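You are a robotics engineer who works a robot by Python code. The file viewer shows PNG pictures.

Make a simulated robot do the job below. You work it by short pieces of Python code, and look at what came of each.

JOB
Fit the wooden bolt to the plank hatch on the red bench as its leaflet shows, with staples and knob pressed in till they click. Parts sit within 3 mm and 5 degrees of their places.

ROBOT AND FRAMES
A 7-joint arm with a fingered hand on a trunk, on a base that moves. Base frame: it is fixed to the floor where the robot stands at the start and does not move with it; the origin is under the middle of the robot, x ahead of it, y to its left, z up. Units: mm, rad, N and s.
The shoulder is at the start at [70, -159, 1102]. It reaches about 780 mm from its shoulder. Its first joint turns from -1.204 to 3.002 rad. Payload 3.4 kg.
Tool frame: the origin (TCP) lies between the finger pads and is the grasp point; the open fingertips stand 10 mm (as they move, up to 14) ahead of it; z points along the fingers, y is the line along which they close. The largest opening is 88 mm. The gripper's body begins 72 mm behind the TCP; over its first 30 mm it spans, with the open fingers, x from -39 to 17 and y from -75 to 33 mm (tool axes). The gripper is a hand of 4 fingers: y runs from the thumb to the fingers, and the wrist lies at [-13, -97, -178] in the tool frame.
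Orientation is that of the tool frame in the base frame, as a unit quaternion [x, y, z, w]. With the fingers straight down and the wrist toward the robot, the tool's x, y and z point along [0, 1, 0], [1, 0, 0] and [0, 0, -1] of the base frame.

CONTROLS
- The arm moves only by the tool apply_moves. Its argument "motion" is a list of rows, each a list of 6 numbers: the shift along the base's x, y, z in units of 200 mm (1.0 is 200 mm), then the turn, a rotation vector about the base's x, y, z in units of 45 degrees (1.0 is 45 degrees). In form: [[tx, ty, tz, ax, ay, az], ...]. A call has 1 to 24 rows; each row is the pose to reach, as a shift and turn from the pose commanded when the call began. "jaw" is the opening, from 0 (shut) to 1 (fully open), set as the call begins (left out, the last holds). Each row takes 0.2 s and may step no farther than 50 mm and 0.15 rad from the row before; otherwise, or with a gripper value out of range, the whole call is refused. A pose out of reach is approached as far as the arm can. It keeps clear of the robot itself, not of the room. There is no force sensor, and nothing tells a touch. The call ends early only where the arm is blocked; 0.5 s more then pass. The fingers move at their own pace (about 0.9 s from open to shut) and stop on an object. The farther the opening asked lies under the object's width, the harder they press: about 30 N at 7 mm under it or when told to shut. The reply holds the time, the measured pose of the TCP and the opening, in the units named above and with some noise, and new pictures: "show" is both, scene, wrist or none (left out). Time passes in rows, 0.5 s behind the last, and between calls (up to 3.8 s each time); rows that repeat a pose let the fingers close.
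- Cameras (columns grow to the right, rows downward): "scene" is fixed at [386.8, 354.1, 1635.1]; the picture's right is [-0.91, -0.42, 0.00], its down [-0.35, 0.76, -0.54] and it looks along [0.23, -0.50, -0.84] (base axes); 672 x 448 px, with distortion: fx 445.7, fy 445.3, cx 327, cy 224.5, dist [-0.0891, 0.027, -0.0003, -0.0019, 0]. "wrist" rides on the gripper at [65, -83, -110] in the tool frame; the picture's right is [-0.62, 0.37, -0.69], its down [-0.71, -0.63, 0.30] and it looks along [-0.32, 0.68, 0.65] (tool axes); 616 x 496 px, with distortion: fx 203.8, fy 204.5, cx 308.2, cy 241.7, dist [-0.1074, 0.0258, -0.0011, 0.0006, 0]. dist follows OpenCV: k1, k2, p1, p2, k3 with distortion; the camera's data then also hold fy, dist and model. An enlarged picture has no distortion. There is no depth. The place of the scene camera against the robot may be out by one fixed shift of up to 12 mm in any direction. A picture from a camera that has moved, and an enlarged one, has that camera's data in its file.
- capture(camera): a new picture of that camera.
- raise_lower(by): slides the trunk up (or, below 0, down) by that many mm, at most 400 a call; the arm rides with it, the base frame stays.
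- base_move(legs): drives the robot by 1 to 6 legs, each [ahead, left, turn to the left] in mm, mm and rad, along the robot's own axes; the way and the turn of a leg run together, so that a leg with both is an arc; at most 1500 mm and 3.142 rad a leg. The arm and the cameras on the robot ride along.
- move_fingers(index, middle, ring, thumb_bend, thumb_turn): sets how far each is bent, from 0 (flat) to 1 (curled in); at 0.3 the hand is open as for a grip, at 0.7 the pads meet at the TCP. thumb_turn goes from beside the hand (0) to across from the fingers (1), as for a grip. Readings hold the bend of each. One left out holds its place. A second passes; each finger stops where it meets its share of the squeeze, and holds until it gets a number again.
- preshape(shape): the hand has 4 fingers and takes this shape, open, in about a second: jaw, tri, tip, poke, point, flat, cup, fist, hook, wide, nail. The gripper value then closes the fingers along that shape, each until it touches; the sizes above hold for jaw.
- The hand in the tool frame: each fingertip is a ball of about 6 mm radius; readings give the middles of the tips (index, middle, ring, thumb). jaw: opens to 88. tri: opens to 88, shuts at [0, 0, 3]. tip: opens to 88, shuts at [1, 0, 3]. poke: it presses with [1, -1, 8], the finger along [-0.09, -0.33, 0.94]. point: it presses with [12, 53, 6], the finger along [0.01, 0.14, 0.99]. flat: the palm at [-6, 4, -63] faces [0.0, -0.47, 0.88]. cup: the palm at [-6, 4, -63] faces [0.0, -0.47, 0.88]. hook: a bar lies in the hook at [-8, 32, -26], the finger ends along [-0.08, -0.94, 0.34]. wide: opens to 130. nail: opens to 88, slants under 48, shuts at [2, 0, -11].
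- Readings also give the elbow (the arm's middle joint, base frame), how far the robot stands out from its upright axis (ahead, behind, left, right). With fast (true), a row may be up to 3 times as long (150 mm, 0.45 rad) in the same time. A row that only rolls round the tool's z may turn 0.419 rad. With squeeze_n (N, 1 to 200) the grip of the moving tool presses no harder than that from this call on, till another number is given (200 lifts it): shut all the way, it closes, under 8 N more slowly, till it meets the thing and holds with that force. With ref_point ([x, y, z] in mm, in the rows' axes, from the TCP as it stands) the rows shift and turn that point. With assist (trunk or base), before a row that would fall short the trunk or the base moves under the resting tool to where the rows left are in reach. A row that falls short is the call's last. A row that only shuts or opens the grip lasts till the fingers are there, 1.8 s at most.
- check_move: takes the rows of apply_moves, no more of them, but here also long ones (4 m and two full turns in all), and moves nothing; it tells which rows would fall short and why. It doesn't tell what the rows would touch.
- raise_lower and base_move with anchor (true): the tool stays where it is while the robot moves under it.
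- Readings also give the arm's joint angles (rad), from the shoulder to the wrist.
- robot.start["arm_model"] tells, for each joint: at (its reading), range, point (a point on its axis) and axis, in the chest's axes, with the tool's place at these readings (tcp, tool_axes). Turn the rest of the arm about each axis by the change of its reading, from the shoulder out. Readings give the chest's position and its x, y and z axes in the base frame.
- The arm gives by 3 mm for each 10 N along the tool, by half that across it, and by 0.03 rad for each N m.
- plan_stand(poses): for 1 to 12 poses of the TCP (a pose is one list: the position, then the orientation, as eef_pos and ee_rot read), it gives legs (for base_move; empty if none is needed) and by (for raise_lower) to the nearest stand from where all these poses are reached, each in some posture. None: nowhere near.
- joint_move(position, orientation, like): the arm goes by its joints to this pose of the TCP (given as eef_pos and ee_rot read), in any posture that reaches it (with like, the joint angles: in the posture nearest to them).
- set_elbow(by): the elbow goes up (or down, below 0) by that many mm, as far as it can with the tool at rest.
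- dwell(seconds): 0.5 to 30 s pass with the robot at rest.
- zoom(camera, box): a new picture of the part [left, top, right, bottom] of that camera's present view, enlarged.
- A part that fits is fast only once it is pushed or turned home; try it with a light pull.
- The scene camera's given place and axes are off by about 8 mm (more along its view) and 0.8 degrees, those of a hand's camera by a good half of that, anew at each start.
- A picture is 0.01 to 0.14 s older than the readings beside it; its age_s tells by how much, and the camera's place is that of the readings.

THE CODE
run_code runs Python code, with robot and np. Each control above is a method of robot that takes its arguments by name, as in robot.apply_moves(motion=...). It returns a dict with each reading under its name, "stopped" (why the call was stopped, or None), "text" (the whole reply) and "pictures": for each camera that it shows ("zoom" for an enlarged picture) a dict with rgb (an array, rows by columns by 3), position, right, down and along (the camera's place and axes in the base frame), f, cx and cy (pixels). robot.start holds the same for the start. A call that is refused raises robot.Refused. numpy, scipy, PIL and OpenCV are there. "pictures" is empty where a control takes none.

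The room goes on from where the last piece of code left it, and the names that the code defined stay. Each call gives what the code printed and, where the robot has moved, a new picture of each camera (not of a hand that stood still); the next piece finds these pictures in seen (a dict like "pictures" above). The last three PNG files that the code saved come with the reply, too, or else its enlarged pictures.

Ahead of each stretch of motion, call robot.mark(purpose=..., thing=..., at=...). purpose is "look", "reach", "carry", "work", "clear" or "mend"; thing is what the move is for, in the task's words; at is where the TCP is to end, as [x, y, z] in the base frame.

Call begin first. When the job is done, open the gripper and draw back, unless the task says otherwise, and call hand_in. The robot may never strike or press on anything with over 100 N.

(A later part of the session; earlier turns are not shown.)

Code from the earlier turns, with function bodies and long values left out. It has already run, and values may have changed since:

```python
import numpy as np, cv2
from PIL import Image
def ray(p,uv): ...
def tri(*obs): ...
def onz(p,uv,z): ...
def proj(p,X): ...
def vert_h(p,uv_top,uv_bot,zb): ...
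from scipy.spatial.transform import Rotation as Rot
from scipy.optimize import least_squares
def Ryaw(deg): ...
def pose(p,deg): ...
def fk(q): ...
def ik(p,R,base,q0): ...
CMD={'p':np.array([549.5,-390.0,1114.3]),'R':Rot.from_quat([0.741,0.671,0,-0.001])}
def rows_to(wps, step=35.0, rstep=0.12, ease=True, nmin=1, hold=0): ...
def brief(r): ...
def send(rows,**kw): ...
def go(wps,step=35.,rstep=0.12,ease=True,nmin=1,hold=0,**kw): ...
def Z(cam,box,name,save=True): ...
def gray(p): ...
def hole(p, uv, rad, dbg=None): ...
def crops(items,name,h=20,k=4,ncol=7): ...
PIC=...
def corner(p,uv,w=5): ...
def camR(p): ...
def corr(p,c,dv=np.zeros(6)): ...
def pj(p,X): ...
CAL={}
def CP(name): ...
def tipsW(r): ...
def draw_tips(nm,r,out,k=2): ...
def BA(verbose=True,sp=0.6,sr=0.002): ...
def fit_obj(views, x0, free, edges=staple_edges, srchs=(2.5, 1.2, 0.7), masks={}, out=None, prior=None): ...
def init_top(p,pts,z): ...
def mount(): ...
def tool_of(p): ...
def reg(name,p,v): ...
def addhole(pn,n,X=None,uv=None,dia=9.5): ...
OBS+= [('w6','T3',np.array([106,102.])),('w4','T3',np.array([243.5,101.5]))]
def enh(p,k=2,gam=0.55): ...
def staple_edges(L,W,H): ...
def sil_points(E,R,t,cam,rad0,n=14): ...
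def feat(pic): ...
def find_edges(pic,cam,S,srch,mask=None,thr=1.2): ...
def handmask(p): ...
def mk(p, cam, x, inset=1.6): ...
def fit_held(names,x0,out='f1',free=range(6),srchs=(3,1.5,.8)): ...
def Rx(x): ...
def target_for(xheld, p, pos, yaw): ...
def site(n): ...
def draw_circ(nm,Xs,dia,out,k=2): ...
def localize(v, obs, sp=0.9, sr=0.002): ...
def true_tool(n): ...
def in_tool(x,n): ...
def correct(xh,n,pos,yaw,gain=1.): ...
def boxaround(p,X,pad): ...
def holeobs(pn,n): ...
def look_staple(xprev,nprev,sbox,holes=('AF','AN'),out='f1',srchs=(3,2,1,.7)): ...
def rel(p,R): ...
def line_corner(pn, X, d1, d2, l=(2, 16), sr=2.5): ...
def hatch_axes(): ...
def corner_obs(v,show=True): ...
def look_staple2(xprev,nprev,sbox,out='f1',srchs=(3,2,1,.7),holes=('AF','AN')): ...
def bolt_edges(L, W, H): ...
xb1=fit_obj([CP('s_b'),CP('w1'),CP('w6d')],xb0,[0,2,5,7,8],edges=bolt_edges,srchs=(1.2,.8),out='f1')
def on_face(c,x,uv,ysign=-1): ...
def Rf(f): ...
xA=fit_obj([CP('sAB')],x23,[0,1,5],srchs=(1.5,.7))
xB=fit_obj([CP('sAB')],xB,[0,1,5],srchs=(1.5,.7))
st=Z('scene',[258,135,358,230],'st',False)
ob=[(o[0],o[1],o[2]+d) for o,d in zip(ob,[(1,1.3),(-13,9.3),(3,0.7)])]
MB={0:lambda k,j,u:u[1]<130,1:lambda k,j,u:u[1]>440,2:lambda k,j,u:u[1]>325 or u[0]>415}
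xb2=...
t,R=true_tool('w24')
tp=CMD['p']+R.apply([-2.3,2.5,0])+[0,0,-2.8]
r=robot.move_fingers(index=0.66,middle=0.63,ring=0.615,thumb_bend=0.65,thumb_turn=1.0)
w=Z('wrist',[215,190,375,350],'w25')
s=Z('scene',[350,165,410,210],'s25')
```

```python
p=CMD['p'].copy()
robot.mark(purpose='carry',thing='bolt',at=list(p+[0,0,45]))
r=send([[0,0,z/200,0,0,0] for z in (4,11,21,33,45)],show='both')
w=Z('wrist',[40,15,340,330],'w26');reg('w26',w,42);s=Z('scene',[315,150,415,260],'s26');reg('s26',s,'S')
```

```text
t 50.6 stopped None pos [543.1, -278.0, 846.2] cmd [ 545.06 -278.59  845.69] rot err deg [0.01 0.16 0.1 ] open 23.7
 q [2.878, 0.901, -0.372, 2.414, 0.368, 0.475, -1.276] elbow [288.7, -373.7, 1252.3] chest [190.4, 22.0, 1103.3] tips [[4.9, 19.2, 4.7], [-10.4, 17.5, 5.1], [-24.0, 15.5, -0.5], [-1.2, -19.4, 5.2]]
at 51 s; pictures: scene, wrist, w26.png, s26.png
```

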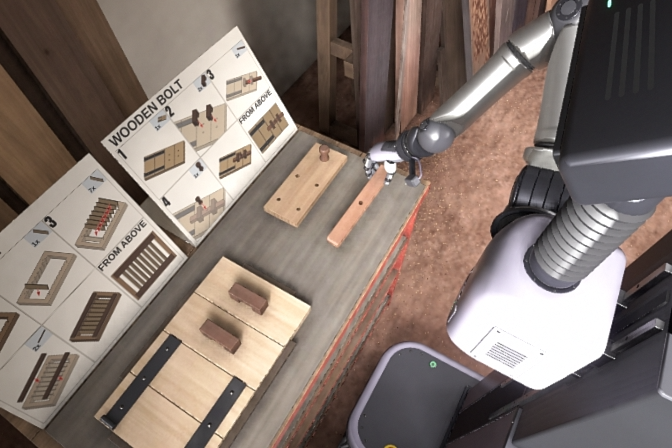

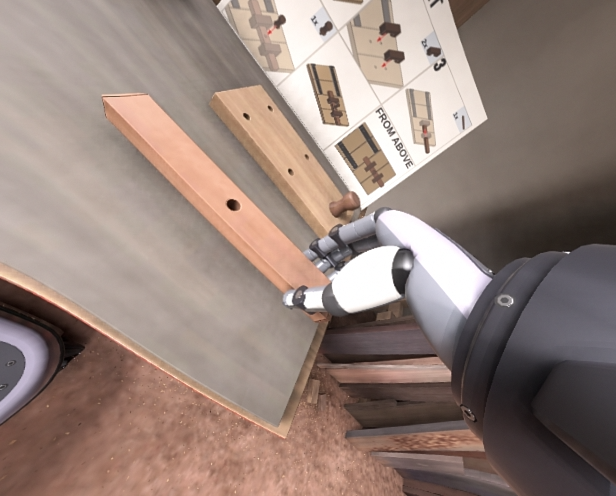

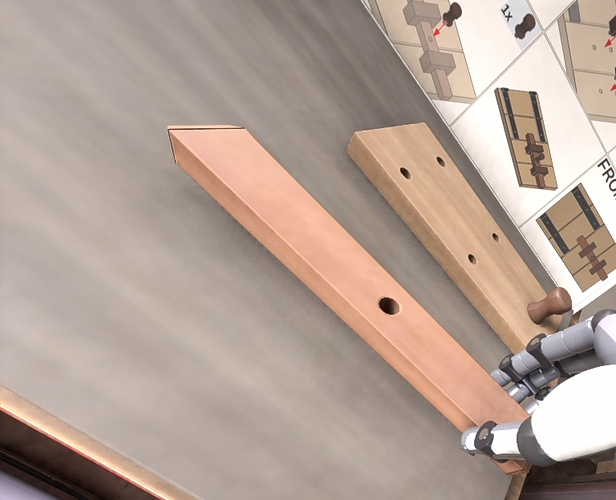

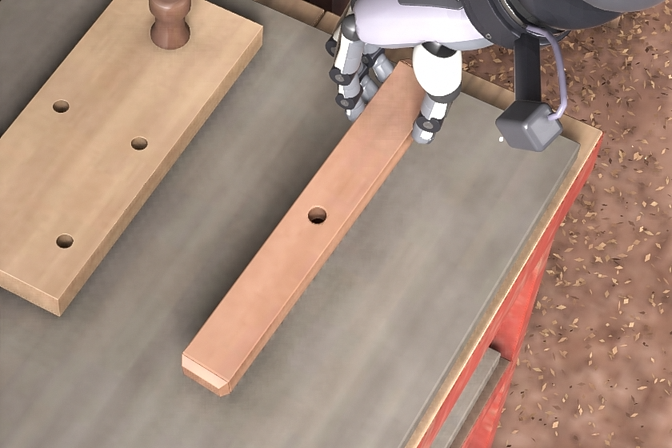

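```python
BD=[225,30.7,15.2,0.7]
def bolt_from_pts(obs,x0):
    # obs: (picname, model point, uv)
    def f(y):
        R=Rot.from_euler('xyz',y[3:6],degrees=True);o=[]
        for n,m,uv in obs:
            c=CP(n);X=y[:3]+R.apply(m);o+=list((pj(c,X)[0]-uv)*np.linalg.norm(X-c['position'])/c['f'])
        return np.r_[o,0.05*y[4]]
    s=least_squares(f,x0[:6]);print('pts fit',s.x,np.abs(s.fun).max().round(2));return np.r_[s.x,BD]
mH=[0,0,15.2];mF=[15.3,108,15.2];mN=[-15.3,108,15.2]
xb3=bolt_from_pts([('s26',mH,(317,215)),('w26',mH,(389,305)),('s26',mF,(182,353)),('s26',mN,(222,377)),('w26',mF,(246,128)),('w26',mN,(169,129))],xb2)
def bolt_report(x,n):
    R=Rx(x);t,Rt=true_tool(n);a=Rt.inv().apply(x[:3]-t)
    print('nose underside',x[:3]+R.apply([0,112.5,0]),'tail',x[:3]+R.apply([0,-112.5,0]),'in tool',a,(Ryaw(0)*Rt.inv()*R).as_euler('xyz',degrees=True))
bolt_report(xb3,'w26')
```

```text
pts fit [ 555.83 -206.61  820.9   -10.35   -0.54  -11.5 ] 2.97
nose underside [578.07 -98.19 800.69] tail [ 533.59 -315.02  841.11] in tool [70.49  5.88 25.71] [-10.33  -0.66  -5.95]
at 51 s; pictures: none, as the robot has not moved
```

```python
def woodmask(p,cam,x,edges,inset=1.5):
    hm=handmask(p);S=sil_points(edges(*x[6:9]),Rx(x).as_matrix(),np.array(x[:3]),cam,x[9])
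    def m(k,j,u):
        q=pj(cam,S[k][0][j]-inset*S[k][1][j])[0].round().astype(int)
        return not(0<=q[0]<hm.shape[1] and 0<=q[1]<hm.shape[0]) or hm[q[1],q[0]]
    return m
def bolt_hole(n,x):
    c=CP(n);X=x[:3]+Rx(x).apply([0,0,x[8]]);uv=pj(c,X)[0];th=np.linspace(0,6.28,30)
    rad=np.abs(pj(c,X+Rx(x).apply(np.c_[np.cos(th),np.sin(th),0*th]*5))-uv).max()*1.5+4
    return hole(PIC[n],uv,rad)[0]
def fit_bolt(names,x0,holes,out='f1',srchs=(3,2,1,.7),free=range(6),extra=None):
    import io,contextlib
    V=[CP(n) for n in names];x=np.array(x0,float)
    with contextlib.redirect_stdout(io.StringIO()) as f:
        for i,s in enumerate(srchs):
            ho=[(CP(n),bolt_hole(n,x)) for n in holes]
            def prior(z):
                X=z[:3]+Rx(z).apply([0,0,z[8]]);o=[]
                for c,uv in ho: o+=list((pj(c,X)[0]-uv)*np.linalg.norm(X-c['position'])/c['f'])*4
                return o+[0.02*(z[4]-x0[4])]
            mks={}
            for k,v in enumerate(V):
                m0=woodmask(v,v,x,bolt_edges,max(1.5,s))
                mks[k]=(lambda m0,k:(lambda e,j,u:m0(e,j,u) or (extra is not None and extra(k,e,j,u))))(m0,k)
            x=fit_obj(V,x,free,edges=bolt_edges,srchs=(s,),masks=mks,prior=prior,out=out if i==len(srchs)-1 else None)
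    print(f.getvalue().splitlines()[-1]);return x
xb3=fit_bolt(['w26','s26'],xb3,['w26','s26'],srchs=(4,3,2,1,.7));bolt_report(xb3,'w26')
```

```text
fit [ 556.41 -205.63  820.44   -9.88   -2.56  -10.39  225.     30.7    15.2     0.7 ] n [78, 78] med res 0.09 sd [0.15 0.18 0.16 0.15 0.83 0.18]
nose underside [577.25 -96.77 801.15] tail [ 535.57 -314.49  839.73] in tool [71.52  6.36 26.17] [-9.87 -2.67 -4.85]
at 51 s; pictures: f1.png
```

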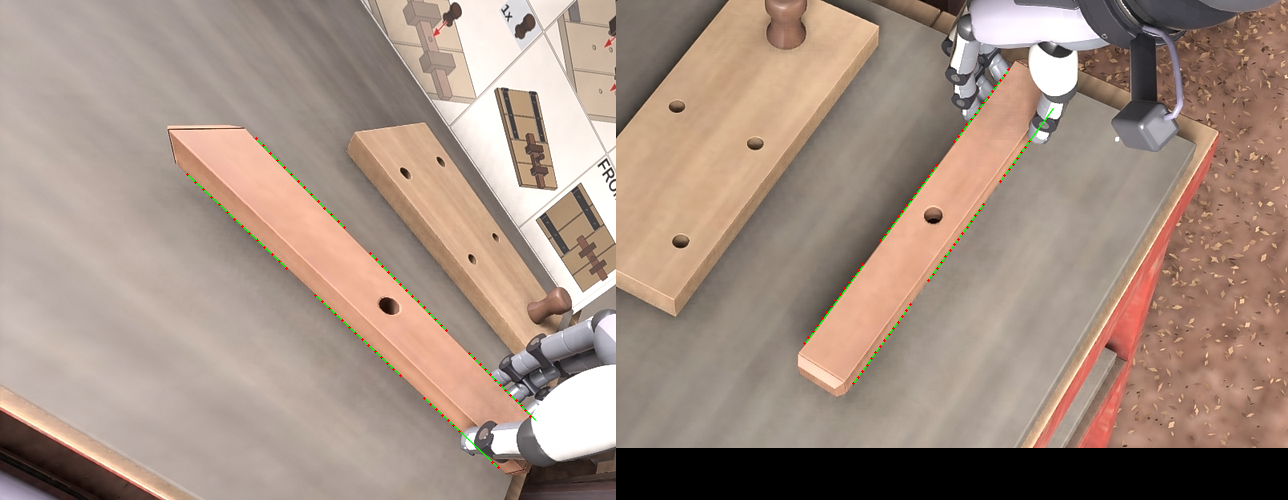

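```python
axA=np.r_[xA[:2],806.72];axB=np.r_[xB[:2],806.72];eu=(axB-axA)/np.linalg.norm(axB-axA);ev=np.array([eu[1],-eu[0],0]);yH=np.degrees(np.arctan2(ev[1],ev[0]));print(axA,axB,yH)
ctr=(axA+axB)/2
def bolt_target(x,n,nose_s,h,pitch=0.,lat=0.):
    # nose_s: nose along the axis, from the outer staple's outer face; h: nose underside above the hatch
    a,b=in_tool(x,n);Rb=Rot.from_euler('xyz',[pitch,0,yH],degrees=True)
    pos=axA+eu*(nose_s-13)+ev*lat+[0,0,h]-Rb.apply([0,112.5,0]);tR=Rb*b.inv();tp=pos-tR.apply(a);t,R=true_tool(n)
    return CMD['p']+(tp-t),(tR*R.inv())*CMD['R']
tp,tR=bolt_target(xb3,'w26',-22,28);print(tp,np.degrees((tR*CMD['R'].inv()).as_rotvec()))
p=CMD['p'].copy();R0=CMD['R'];rv=(tR*R0.inv()).as_rotvec()
mid=p+(tp-p)*0.4;mid[2]=tp[2]+8
wps=[(mid,Rot.from_rotvec(rv*0.8)*R0),(tp,tR)]
rows=rows_to(wps,step=26);print(len(rows));print(robot.check_move(motion=rows)['text'])
robot.mark(purpose='carry',thing='bolt',at=list(tp))
r=send(rows,show='both')
w=Z('wrist',[30,5,340,330],'w27');reg('w27',w,43);s=Z('scene',[215,170,345,325],'s27');reg('s27',s,'S')
```

```text
[670.7   94.01 806.72] [679.81 183.61 806.72] -5.806517393190525
[ 650.93 -130.05  847.24] [10.14  1.13  4.79]
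9
every row is in reach
fingertips at the last pose, as now bent (base frame): [[669.0, -123.0, 844.0], [667.0, -138.0, 841.0], [665.0, -153.0, 845.0], [630.0, -129.0, 844.0]]
t 52.9 stopped None pos [651.3, -127.7, 847.4] cmd [ 650.93 -130.05  847.24] rot err deg [ 0.07 -0.12  0.23] open 23.7
 q [2.323, 0.581, 0.349, 2.133, 0.675, 0.421, -1.1] elbow [423.0, -301.3, 1246.1] chest [190.8, 24.6, 1101.2] tips [[4.9, 19.2, 4.7], [-10.4, 17.5, 5.1], [-24.0, 15.5, -0.5], [-1.2, -19.4, 5.2]]
at 53 s; pictures: scene, wrist, w27.png, s27.png
```

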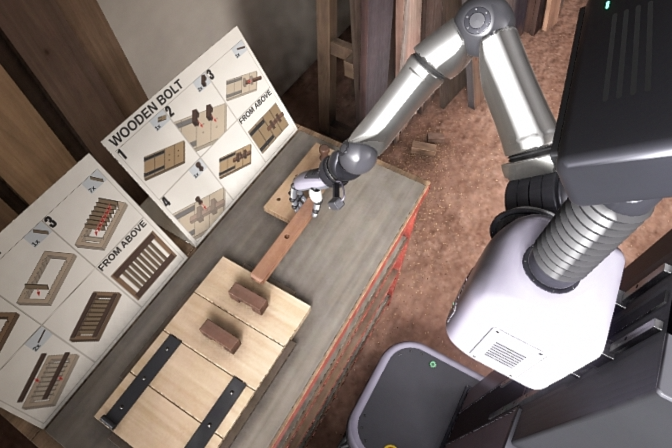

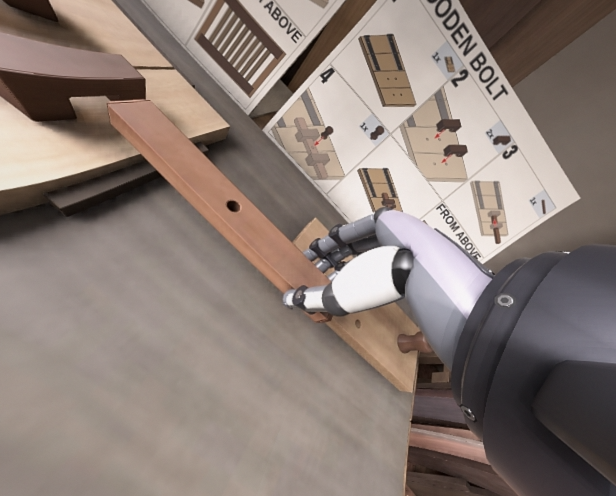

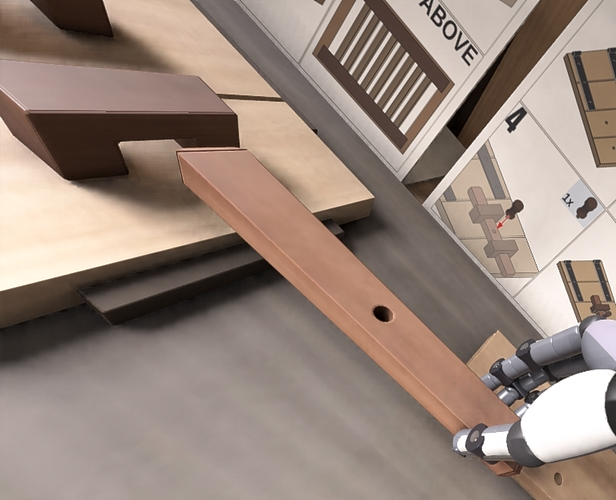

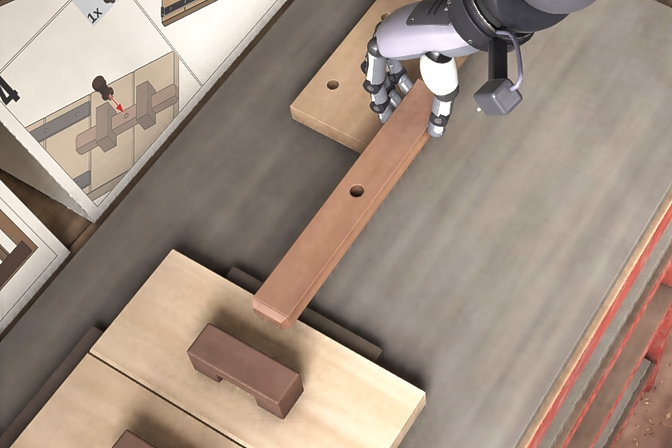

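```python
def localize_edges(v,items,pts=[],sp=0.9,sr=0.002,srchs=(2.5,1.2,.8)):
    # items: (picname, staple x, mask)
    d=np.zeros(6)
    for s_ in srchs:
        D=[]
        for n,x,mask in items:
            c=corr(PIC[n],CAL['cw'],d);S=sil_points(staple_edges(*x[6:9]),Rx(x).as_matrix(),x[:3],c,x[9])
            D.append((n,[(S[k][0][j],u,nn,sc_) for k,j,u,nn,sc_ in find_edges(c,c,S,s_,mask)]))
        def f(d):
            o=list(0.3*d/([sp]*3+[sr]*3))
            for n,M in D:
                c=corr(PIC[n],CAL['cw'],d);o+=[(pj(c,P)[0]-u)@nn/sc_ for P,u,nn,sc_ in M]
            for n,X,uv in pts:
                c=corr(PIC[n],CAL['cw'],d);o+=list(3*(pj(c,X)[0]-uv)*np.linalg.norm(X-c['position'])/c['f'])
            return np.array(o)
        s=least_squares(f,d,x_scale=[1,1,1,.002,.002,.002],loss='cauchy',f_scale=0.3);d=s.x
    CAL['dv'][v]=d;print('dv',d[:3],np.degrees(d[3:]),'n',[len(m) for _,m in D],'med',np.median(np.abs(s.fun)).round(3))
def bolt_rel(x,n):
    R=Rx(x);t,Rt=true_tool(n);o=[]
    for s in (112.5,0,-112.5):
        d=x[:3]+R.apply([0,s,0])-axA;o.append(np.array([d@ev,d@eu+13,d[2]]))
    print('lat/along/height  nose',o[0],'mid',o[1],'tail',o[2],'angles',x[3:6]-[0,0,yH]);print(' tcp-cmd',t-CMD['p'],'in tool',Rt.inv().apply(x[:3]-t),(Ryaw(0)*Rt.inv()*R).as_euler('xyz',degrees=True))
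def guess(xp,npv,n):
    a,b=in_tool(xp,npv);t,R=true_tool(n);return np.r_[t+R.apply(a),(R*b).as_euler('xyz',degrees=True),xp[6:]]
wc=Z('wrist',[190,100,260,170],'wc',False);reg('wc27',wc,43)
localize_edges(43,[('w27',xA,lambda k,j,u:u[0]>170 and u[1]>140)],[('wc27',CAL['X']['HF'],line_corner('wc27',CAL['X']['HF'],-ev,eu))])
xg=guess(xb3,'w26','w27')
xg=bolt_from_pts([('s27',mH,(356,190)),('w27',mH,(383,313)),('s27',mF,(254,297)),('s27',mN,(290,318)),('w27',mF,(247,152)),('w27',mN,(178,153))],xg)
xb4=fit_bolt(['w27','s27'],xg,['w27','s27']);bolt_rel(xb4,'w27')
```

```text
dv [0.19 0.02 1.86] [ 0.03  0.31 -0.04] n [64] med 0.065
pts fit [660.2  -55.38 829.53  -1.63   3.19  -5.89] 1.45
fit [659.61 -53.63 831.47  -1.04  -1.67  -6.01 225.    30.7   15.2    0.7 ] n [78, 78] med res 0.188 sd [0.31 0.4  0.35 0.29 1.9  0.17]
lat/along/height  nose [  4.36 -22.52  22.71] mid [   3.9  -135.     24.75] tail [   3.44 -247.48   26.79] angles [-1.04 -1.67 -0.2 ]
 tcp-cmd [0.29 0.55 0.96] in tool [71.94  8.12 29.42] [-10.85  -4.56  -4.66]
at 53 s; pictures: f1.png
```

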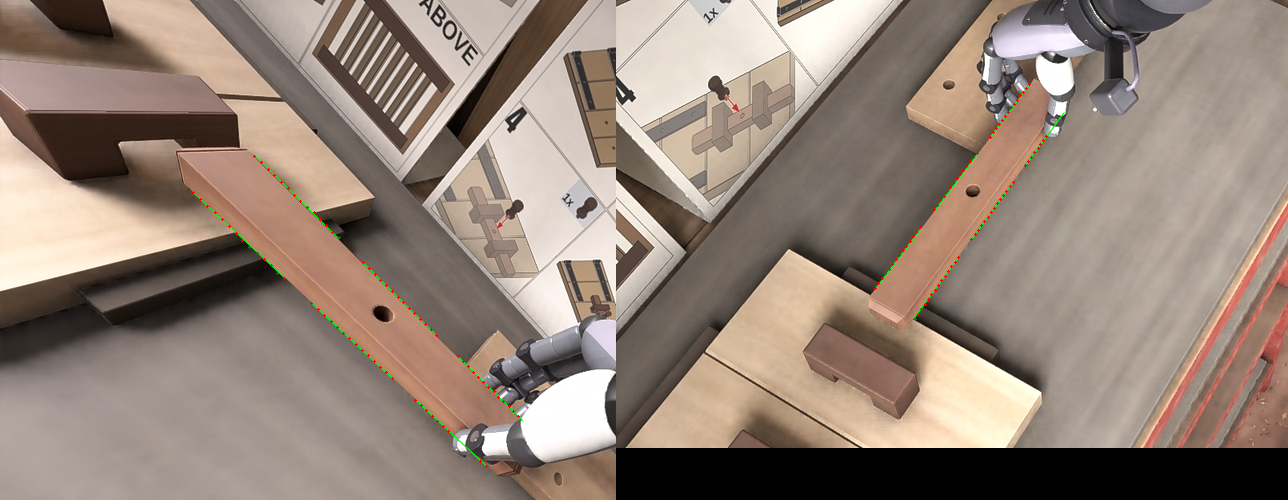

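```python
for n,Xg in (('P2N',CAL['X']['P1N']-80*eu),('P2F',CAL['X']['P1F']-80*eu)):
    c,e=addhole('st',n,X=Xg);OBS.pop();CAL['X'][n]=np.r_[c,804.54];print(n,c,e)
wq=Z('wrist',[290,205,380,340],'wq',False);reg('wq27',wq,43)
wn=Z('wrist',[0,20,170,170],'wn27',False);reg('wn27',wn,43)
print(pj(CP('wq27'),[CAL['X'][k] for k in ('P2N','P2F','P1N','T4','T3')]))
draw_circ('wq27',[CAL['X'][k] for k in ('P2N','P2F','P1N','T4')],9.5,'t1')
def overlay(n,objs,out,k=2):
    c=CP(n);im=enh(PIC[n],k,0.7)
    for x,E in objs:
        for a,b,*_ in E(*x[6:9]):
            U=pj(c,x[:3]+Rx(x).apply([a,b]));cv2.polylines(im,[np.int32(((U+.5)*k-.5)*16)],False,(0,255,0),1,cv2.LINE_AA,4)
    Image.fromarray(im).save(out+'.png')
overlay('wn27',[(xA,staple_edges),(xB,staple_edges),(xb4,bolt_edges)],'t2')
```

```text
P2N [ 676.55 -228.73] [9.2 9.6]
P2F [ 730.36 -234.16] [9.1 9.7]
[[388.26 430.37]
 [431.74 300.49]
 [208.34 252.67]
 [232.87  42.12]
 [ 88.97 210.31]]
at 53 s; pictures: t1.png, t2.png
```

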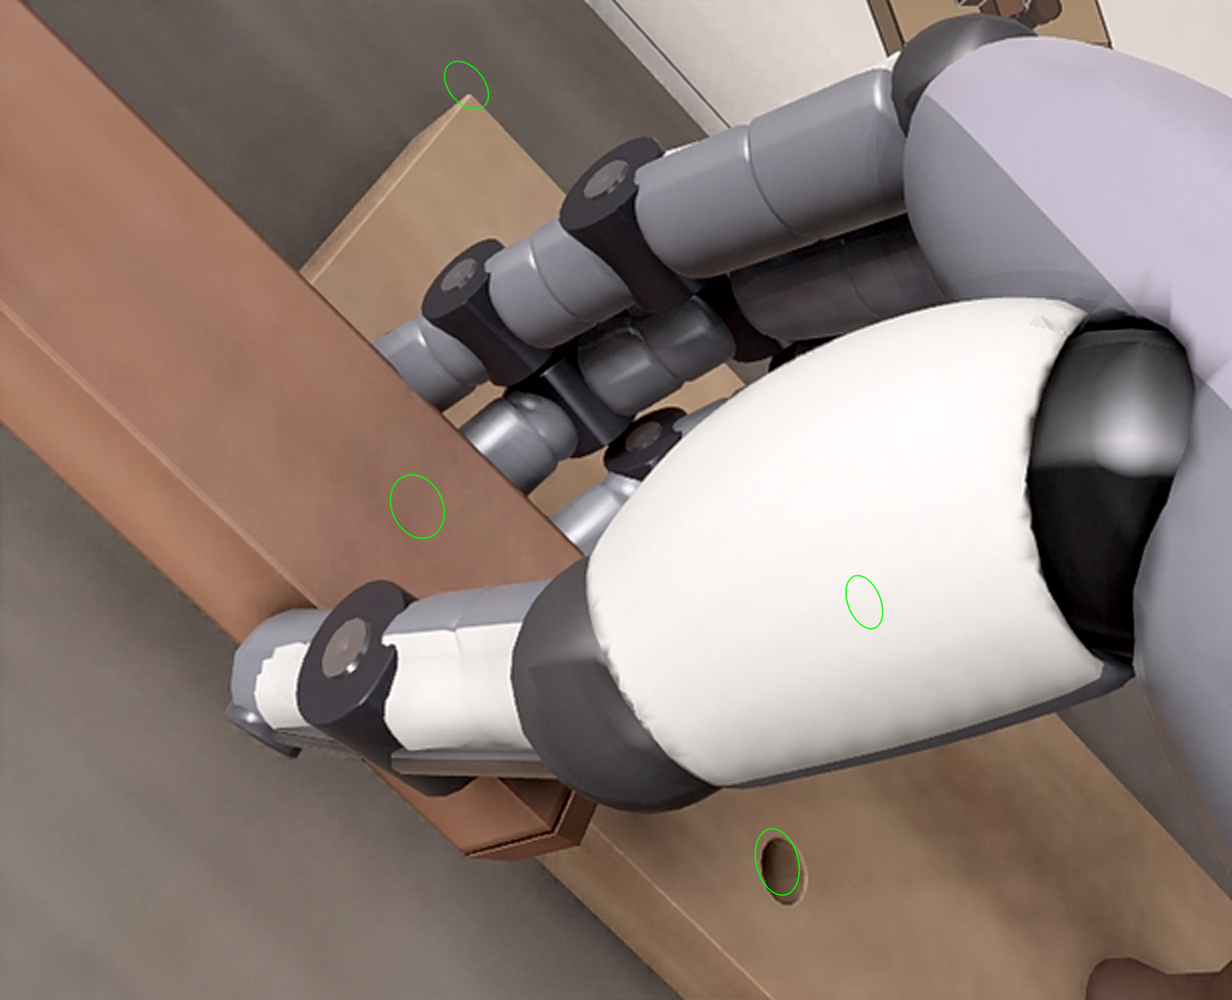

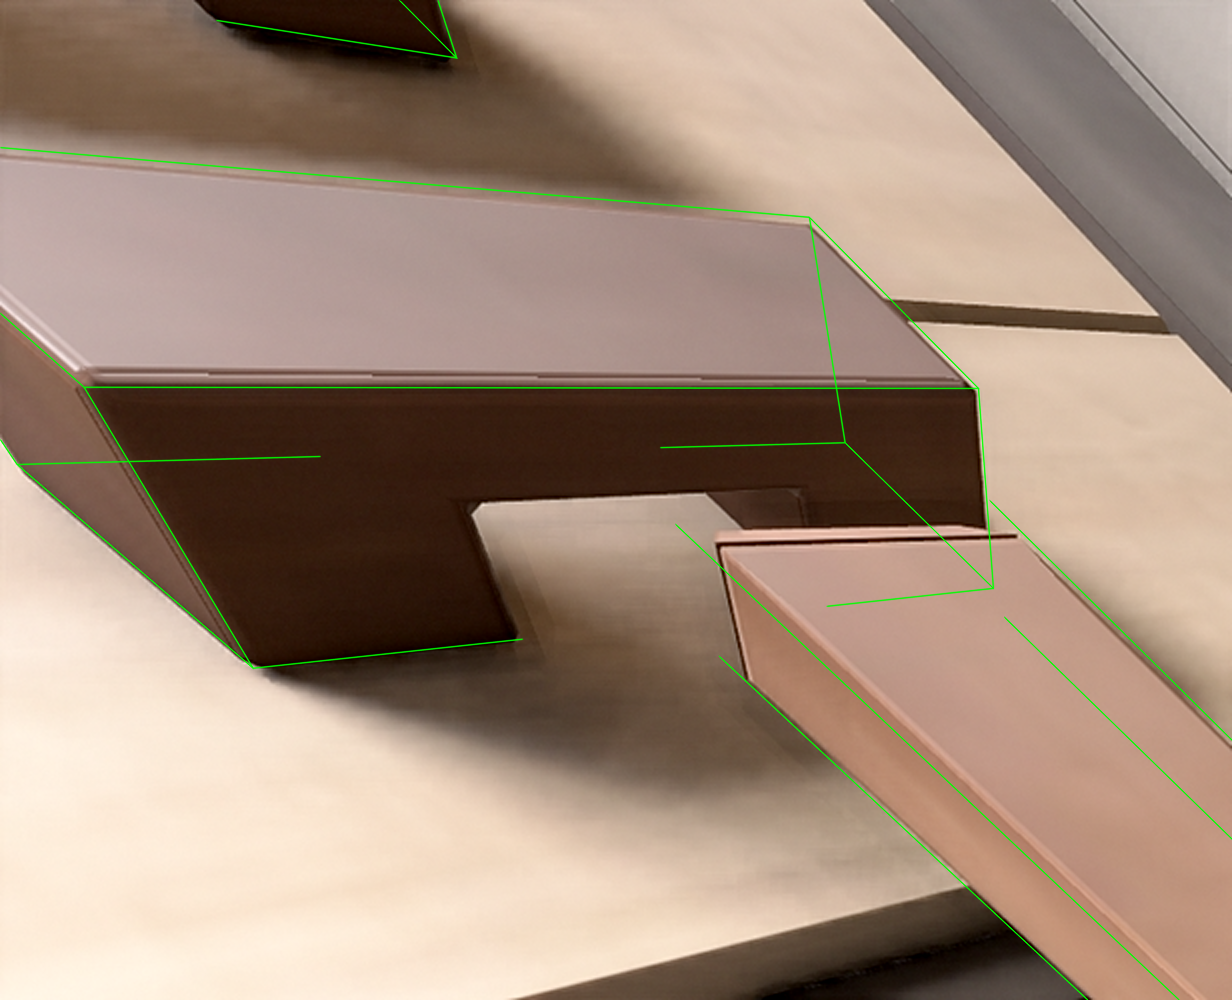

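```python
h2=lambda u,v:(np.array([u,v])+.5)/2-.5
PT=[('wc27',CAL['X']['HF'],line_corner('wc27',CAL['X']['HF'],-ev,eu)),('wq27',CAL['X']['T4'],h2(470,94)),('wq27',CAL['X']['P2N'],h2(783,871))]
localize_edges(43,[('w27',xA,lambda k,j,u:u[0]>170 and u[1]>140)],PT)
for n,X,uv in PT: print(X,onz(CP(n),uv,X[2]))
sn=Z('scene',[235,255,290,300],'sn27',False);reg('sn27',sn,'S');sm=Z('scene',[270,190,335,250],'sm27',False);reg('sm27',sm,'S')
Image.fromarray(enh(sn,2,0.8)).save('t1.png')
# calibrate these corner points on the bolt as it lay on the bench
c=CP('wtip')
for uv in [(97,120),(437,144),(120,271)]: 
    X=onz(c,uv,xb2[2]+(15.13 if uv[1]<200 else 0));print(Rx(xb2).inv().apply(X-xb2[:3]))
for uv in [(157,240),(322,324)]: print(Rx(xb2).inv().apply(onz(CP('s_e'),uv,xb2[2]+15.13)-xb2[:3]))
```

```text
dv [0.3  0.05 0.65] [0.14 0.06 0.14] n [63] med 0.082
[774.37  28.54 806.72] [773.92  27.78 806.72]
[ 759.76 -121.65  804.53] [ 759.13 -122.05  804.53]
[ 676.55 -228.73  804.54] [ 676.54 -228.72  804.54]
[-14.82 105.93  15.13]
[ 14.87 105.97  15.13]
[-15.19 105.83   0.  ]
[ 14.35 106.52  15.13]
[-14.85 106.47  15.13]
at 53 s; pictures: t1.png
```

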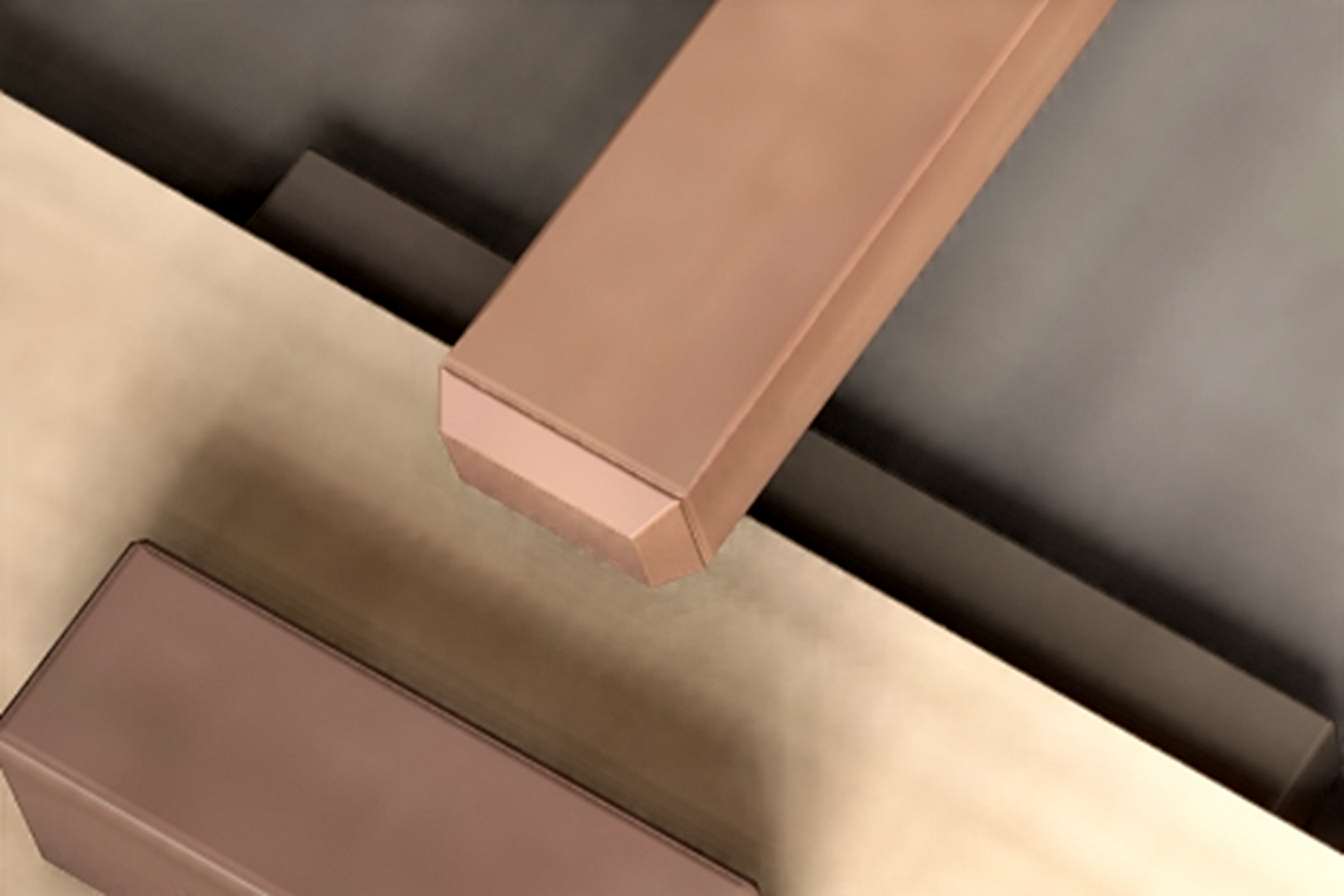

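```python
mF=[14.9,106.5,15.0];mN=[-14.9,106.5,15.0];mNb=[-15.2,106.5,0]
mTN=[-14.9,-106.5,15.0];mTNb=[-15.2,-106.5,0]
def fit_bolt(names,x0,pts,out='f1',srchs=(2,1,.7),free=range(6),extra=None,wp=2.):
    import io,contextlib
    V=[CP(n) for n in names];x=np.array(x0,float);po=[(CP(n),np.array(m,float),np.array(uv,float)) for n,m,uv in pts]
    def prior(z):
        o=[]
        for c,m,uv in po:
            X=z[:3]+Rx(z).apply(m);o+=list((pj(c,X)[0]-uv)*np.linalg.norm(X-c['position'])/c['f']*0.7)*int(wp*2)
        return o+[0.02*(z[4]-x0[4])]
    with contextlib.redirect_stdout(io.StringIO()) as f:
        for i,s in enumerate(srchs):
            mks={}
            for k,v in enumerate(V):
                m0=woodmask(v,v,x,bolt_edges,max(1.5,s))
                mks[k]=(lambda m0,k:(lambda e,j,u:m0(e,j,u) or (extra is not None and extra(k,e,j,u))))(m0,k)
            x=fit_obj(V,x,free,edges=bolt_edges,srchs=(s,),masks=mks,prior=prior,out=out if i==len(srchs)-1 else None)
    print(f.getvalue().splitlines()[-1]);print(' pt res',[np.round((pj(c,x[:3]+Rx(x).apply(m))[0]-uv)*np.linalg.norm(x[:3]-c['position'])/c['f'],1).tolist() for c,m,uv in po]);return x
P27=[('sn27',mF,h2(445,364)),('sn27',mN,h2(682,498)),('sn27',mNb,h2(708,566)),('wn27',mN,h2(722,546)),('wn27',mF,h2(1019,537)),('wn27',mNb,h2(748,680)),
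('wq27',mTNb,h2(467,856)),('wq27',mTN,h2(553,830)),('sm27',mH,bolt_hole('sm27',xb4))]
xg=bolt_from_pts(P27,xb4)
xb4=fit_bolt(['w27','sn27','sm27'],xg,P27);bolt_rel(xb4,'w27')
```

```text
pts fit [659.22 -53.66 832.11  -2.52   1.37  -6.79] 0.63
fit [659.12 -53.67 831.92  -2.35   0.83  -6.67 225.    30.7   15.2    0.7 ] n [78, 24, 46] med res 0.112 sd [0.12 0.15 0.21 0.14 0.4  0.07]
 pt res [[-0.3, -0.4], [0.0, 0.2], [0.1, -0.5], [-1.1, 0.5], [-0.6, 0.1], [-0.4, -0.1], [-0.5, 0.0], [-0.5, 0.2], [0.3, -0.4]]
lat/along/height  nose [  5.04 -22.7   20.59] mid [   3.41 -135.09   25.2 ] tail [   1.79 -247.48   29.81] angles [-2.35  0.83 -0.86]
 tcp-cmd [1.08 1.06 0.01] in tool [71.55  6.97 28.15] [-12.23  -2.01  -5.95]
at 53 s; pictures: f1.png
```

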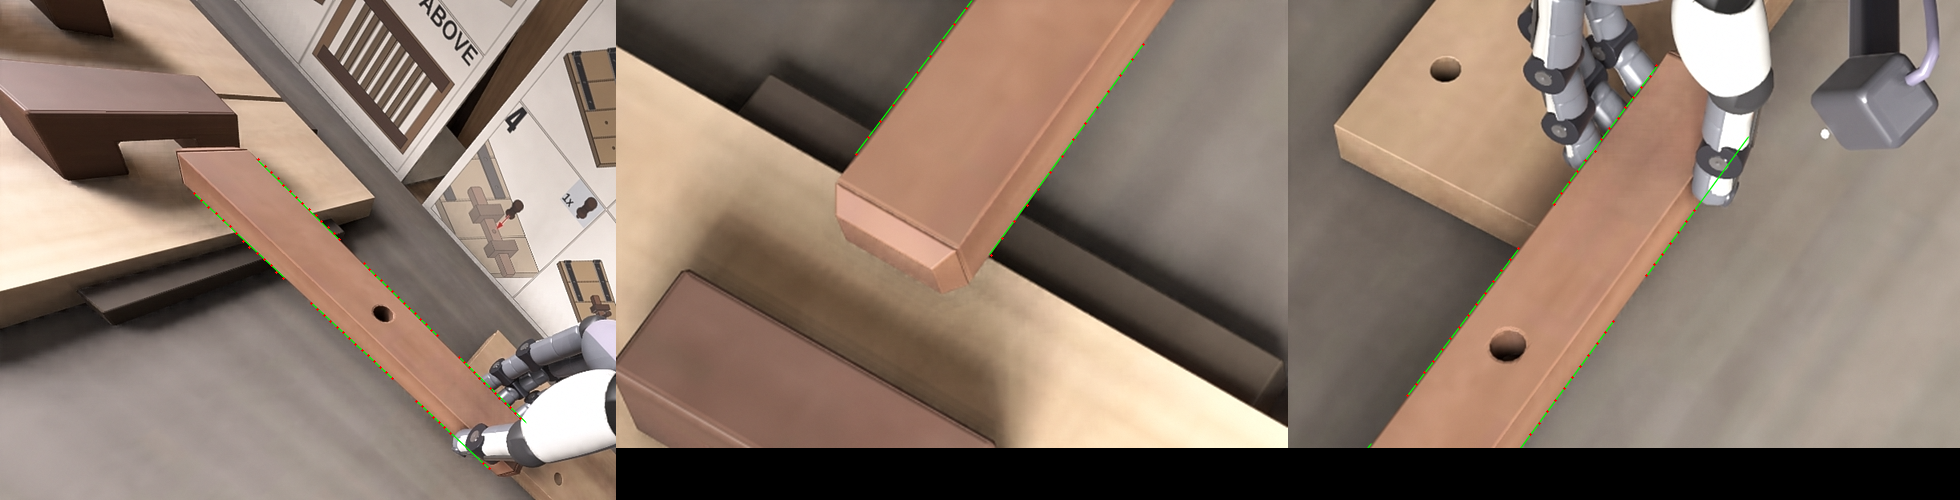

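```python
tp,tR=bolt_target(xb4,'w27',-7,-5.0,pitch=-2.35);print(tp-CMD['p'],np.degrees((tR*CMD['R'].inv()).as_rotvec()))
p=CMD['p'].copy()
robot.mark(purpose='carry',thing='bolt',at=list(tp))
d=tp-p
r=send([rel(p+d*[.6,.35,.3],tR),rel(p+d*[1,.7,.62],tR),rel(p+d*[1,.92,.86],tR),rel(tp,tR)],show='both')
def bolt_pics(v,wnbox,snbox,smbox):
    reg(f'w{v}',Z('wrist',[30,5,340,330],'x',False),v);reg(f'wn{v}',Z('wrist',wnbox,'x',False),v);reg(f'wq{v}',Z('wrist',[290,205,380,340],'x',False),v)
    reg(f'sn{v}',Z('scene',snbox,'x',False),'S');reg(f'sm{v}',Z('scene',smbox,'x',False),'S')
    Image.fromarray(enh(PIC[f'wn{v}'],2,0.7)).save('t1.png');Image.fromarray(enh(PIC[f'sn{v}'],2,0.8)).save('t2.png')
bolt_pics(44,[20,20,170,150],[228,265,283,310],[265,200,330,260])
```

```text
[ -0.9   15.87 -25.56] [-0.09 -0.83  0.86]
t 54.1 stopped None pos [650.0, -112.6, 824.0] cmd [ 650.04 -114.18  821.68] rot err deg [ 0.16  0.34 -0.18] open 23.7
 q [2.19, 0.593, 0.431, 2.117, 0.574, 0.503, -1.044] elbow [439.0, -307.4, 1219.0] chest [190.9, 24.6, 1101.2] tips [[4.9, 19.2, 4.7], [-10.4, 17.5, 5.1], [-24.0, 15.5, -0.5], [-1.2, -18.9, 5.2]]
at 54 s; pictures: scene, wrist, t1.png, t2.png
```

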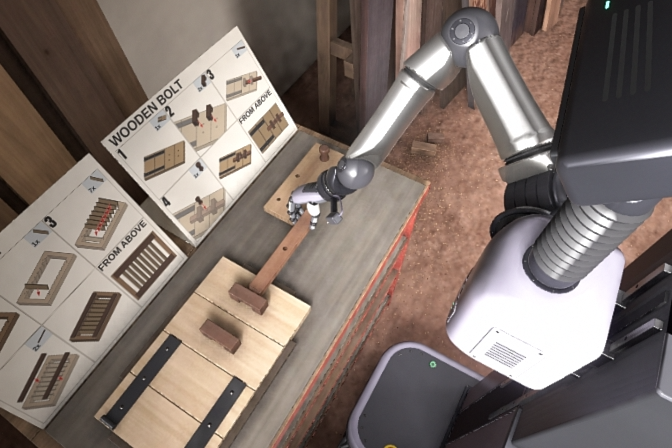

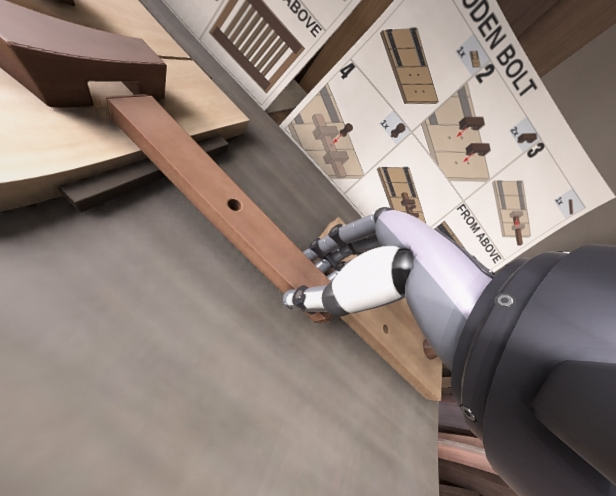

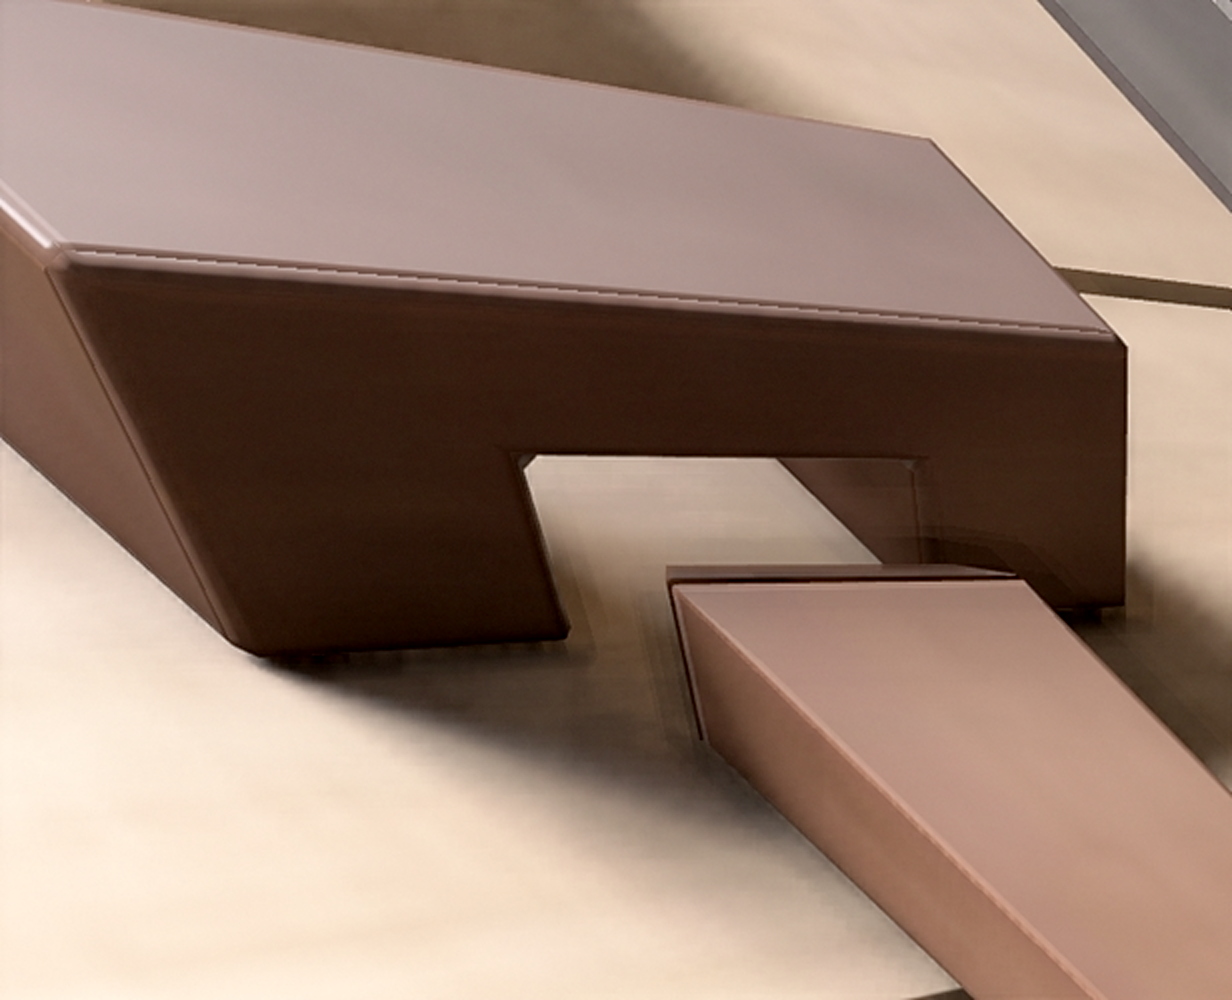

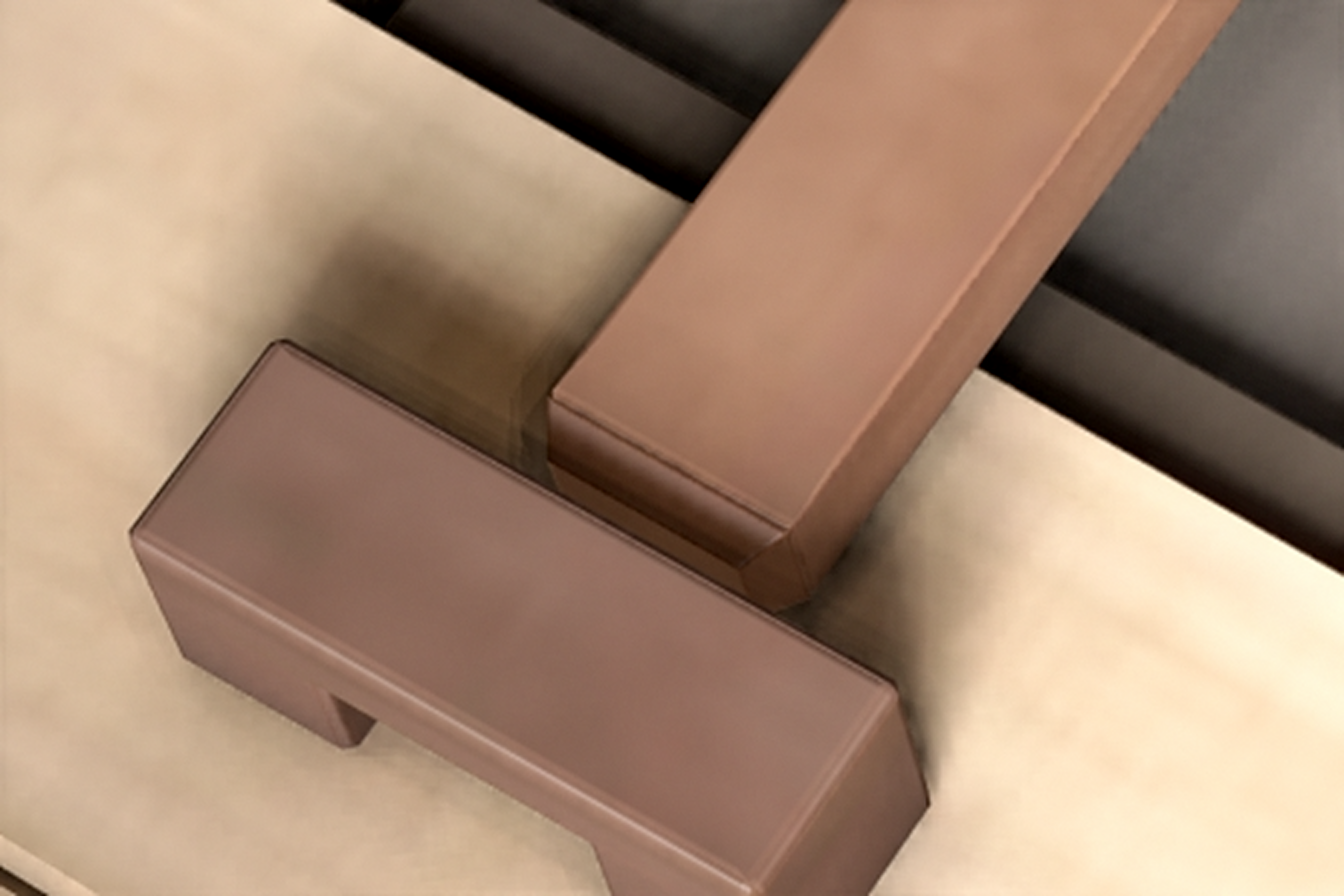

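```python
def loc_bolt_view(v,mask):
    full=corr(robot.capture(camera='wrist')['pictures']['wrist'],CAL['cw'])
    reg(f'wc{v}',Z('wrist',boxaround(full,[CAL['X']['HF']],35),'x',False),v)
    PT=[(f'wc{v}',CAL['X']['HF'],line_corner(f'wc{v}',CAL['X']['HF'],-ev,eu))]
    return full,PT
full,PT=loc_bolt_view(44,None)
reg('wp44',Z('wrist',boxaround(full,[CAL['X']['P2N']],25),'x',False),44);PT.append(holeobs('wp44','P2N'))
crops([(o[0],PIC[o[0]],o[2]) for o in PT],'cr',h=70,k=2,ncol=2)
localize_edges(44,[('w44',xA,lambda k,j,u:u[0]>170 and u[1]>135)],PT)
xg=guess(xb4,'w27','w44');xg[3]+=2
P44=[('sn44',mF,h2(551,398)),('sn44',mN,h2(788,530)),('sn44',mNb,h2(808,598)),('wn44',mN,h2(676,584)),('wn44',mF,h2(1022,578)),('wn44',mNb,h2(703,741)),
('wq44',mTNb,h2(467,856)),('wq44',mTN,h2(553,830))]
xg=bolt_from_pts(P44,xg);P44=P44[:6]+[('sm44',mH,bolt_hole('sm44',xg))]
xb5=fit_bolt(['w44','sn44','sm44'],xg,P44);bolt_rel(xb5,'w44')
overlay('wn44',[(xA,staple_edges),(xb5,bolt_edges)],'t2')
```

```text
dv [ 0.19 -2.53  0.79] [0.21 0.52 0.13] n [75] med 0.128
pts fit [657.4  -37.05 809.99  -1.56   1.03  -6.52] 0.8
fit [657.48 -36.98 809.01  -0.97  -0.05  -6.35 225.    30.7   15.2    0.7 ] n [78, 25, 45] med res 0.119 sd [0.15 0.22 0.25 0.15 0.38 0.08]
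 pt res [[-0.2, -0.6], [-0.0, 0.3], [0.3, -0.5], [-1.3, 0.6], [-0.8, -0.0], [-0.1, -0.0], [0.2, -0.4]]
lat/along/height  nose [ 1.16 -6.17  0.38] mid [   0.09 -118.65    2.29] tail [  -0.97 -231.13    4.2 ] angles [-0.97 -0.05 -0.54]
 tcp-cmd [0.7  1.12 0.77] in tool [72.41  7.4  26.76] [-11.14  -2.91  -6.13]
at 54 s; pictures: cr.png, f1.png, t2.png
```

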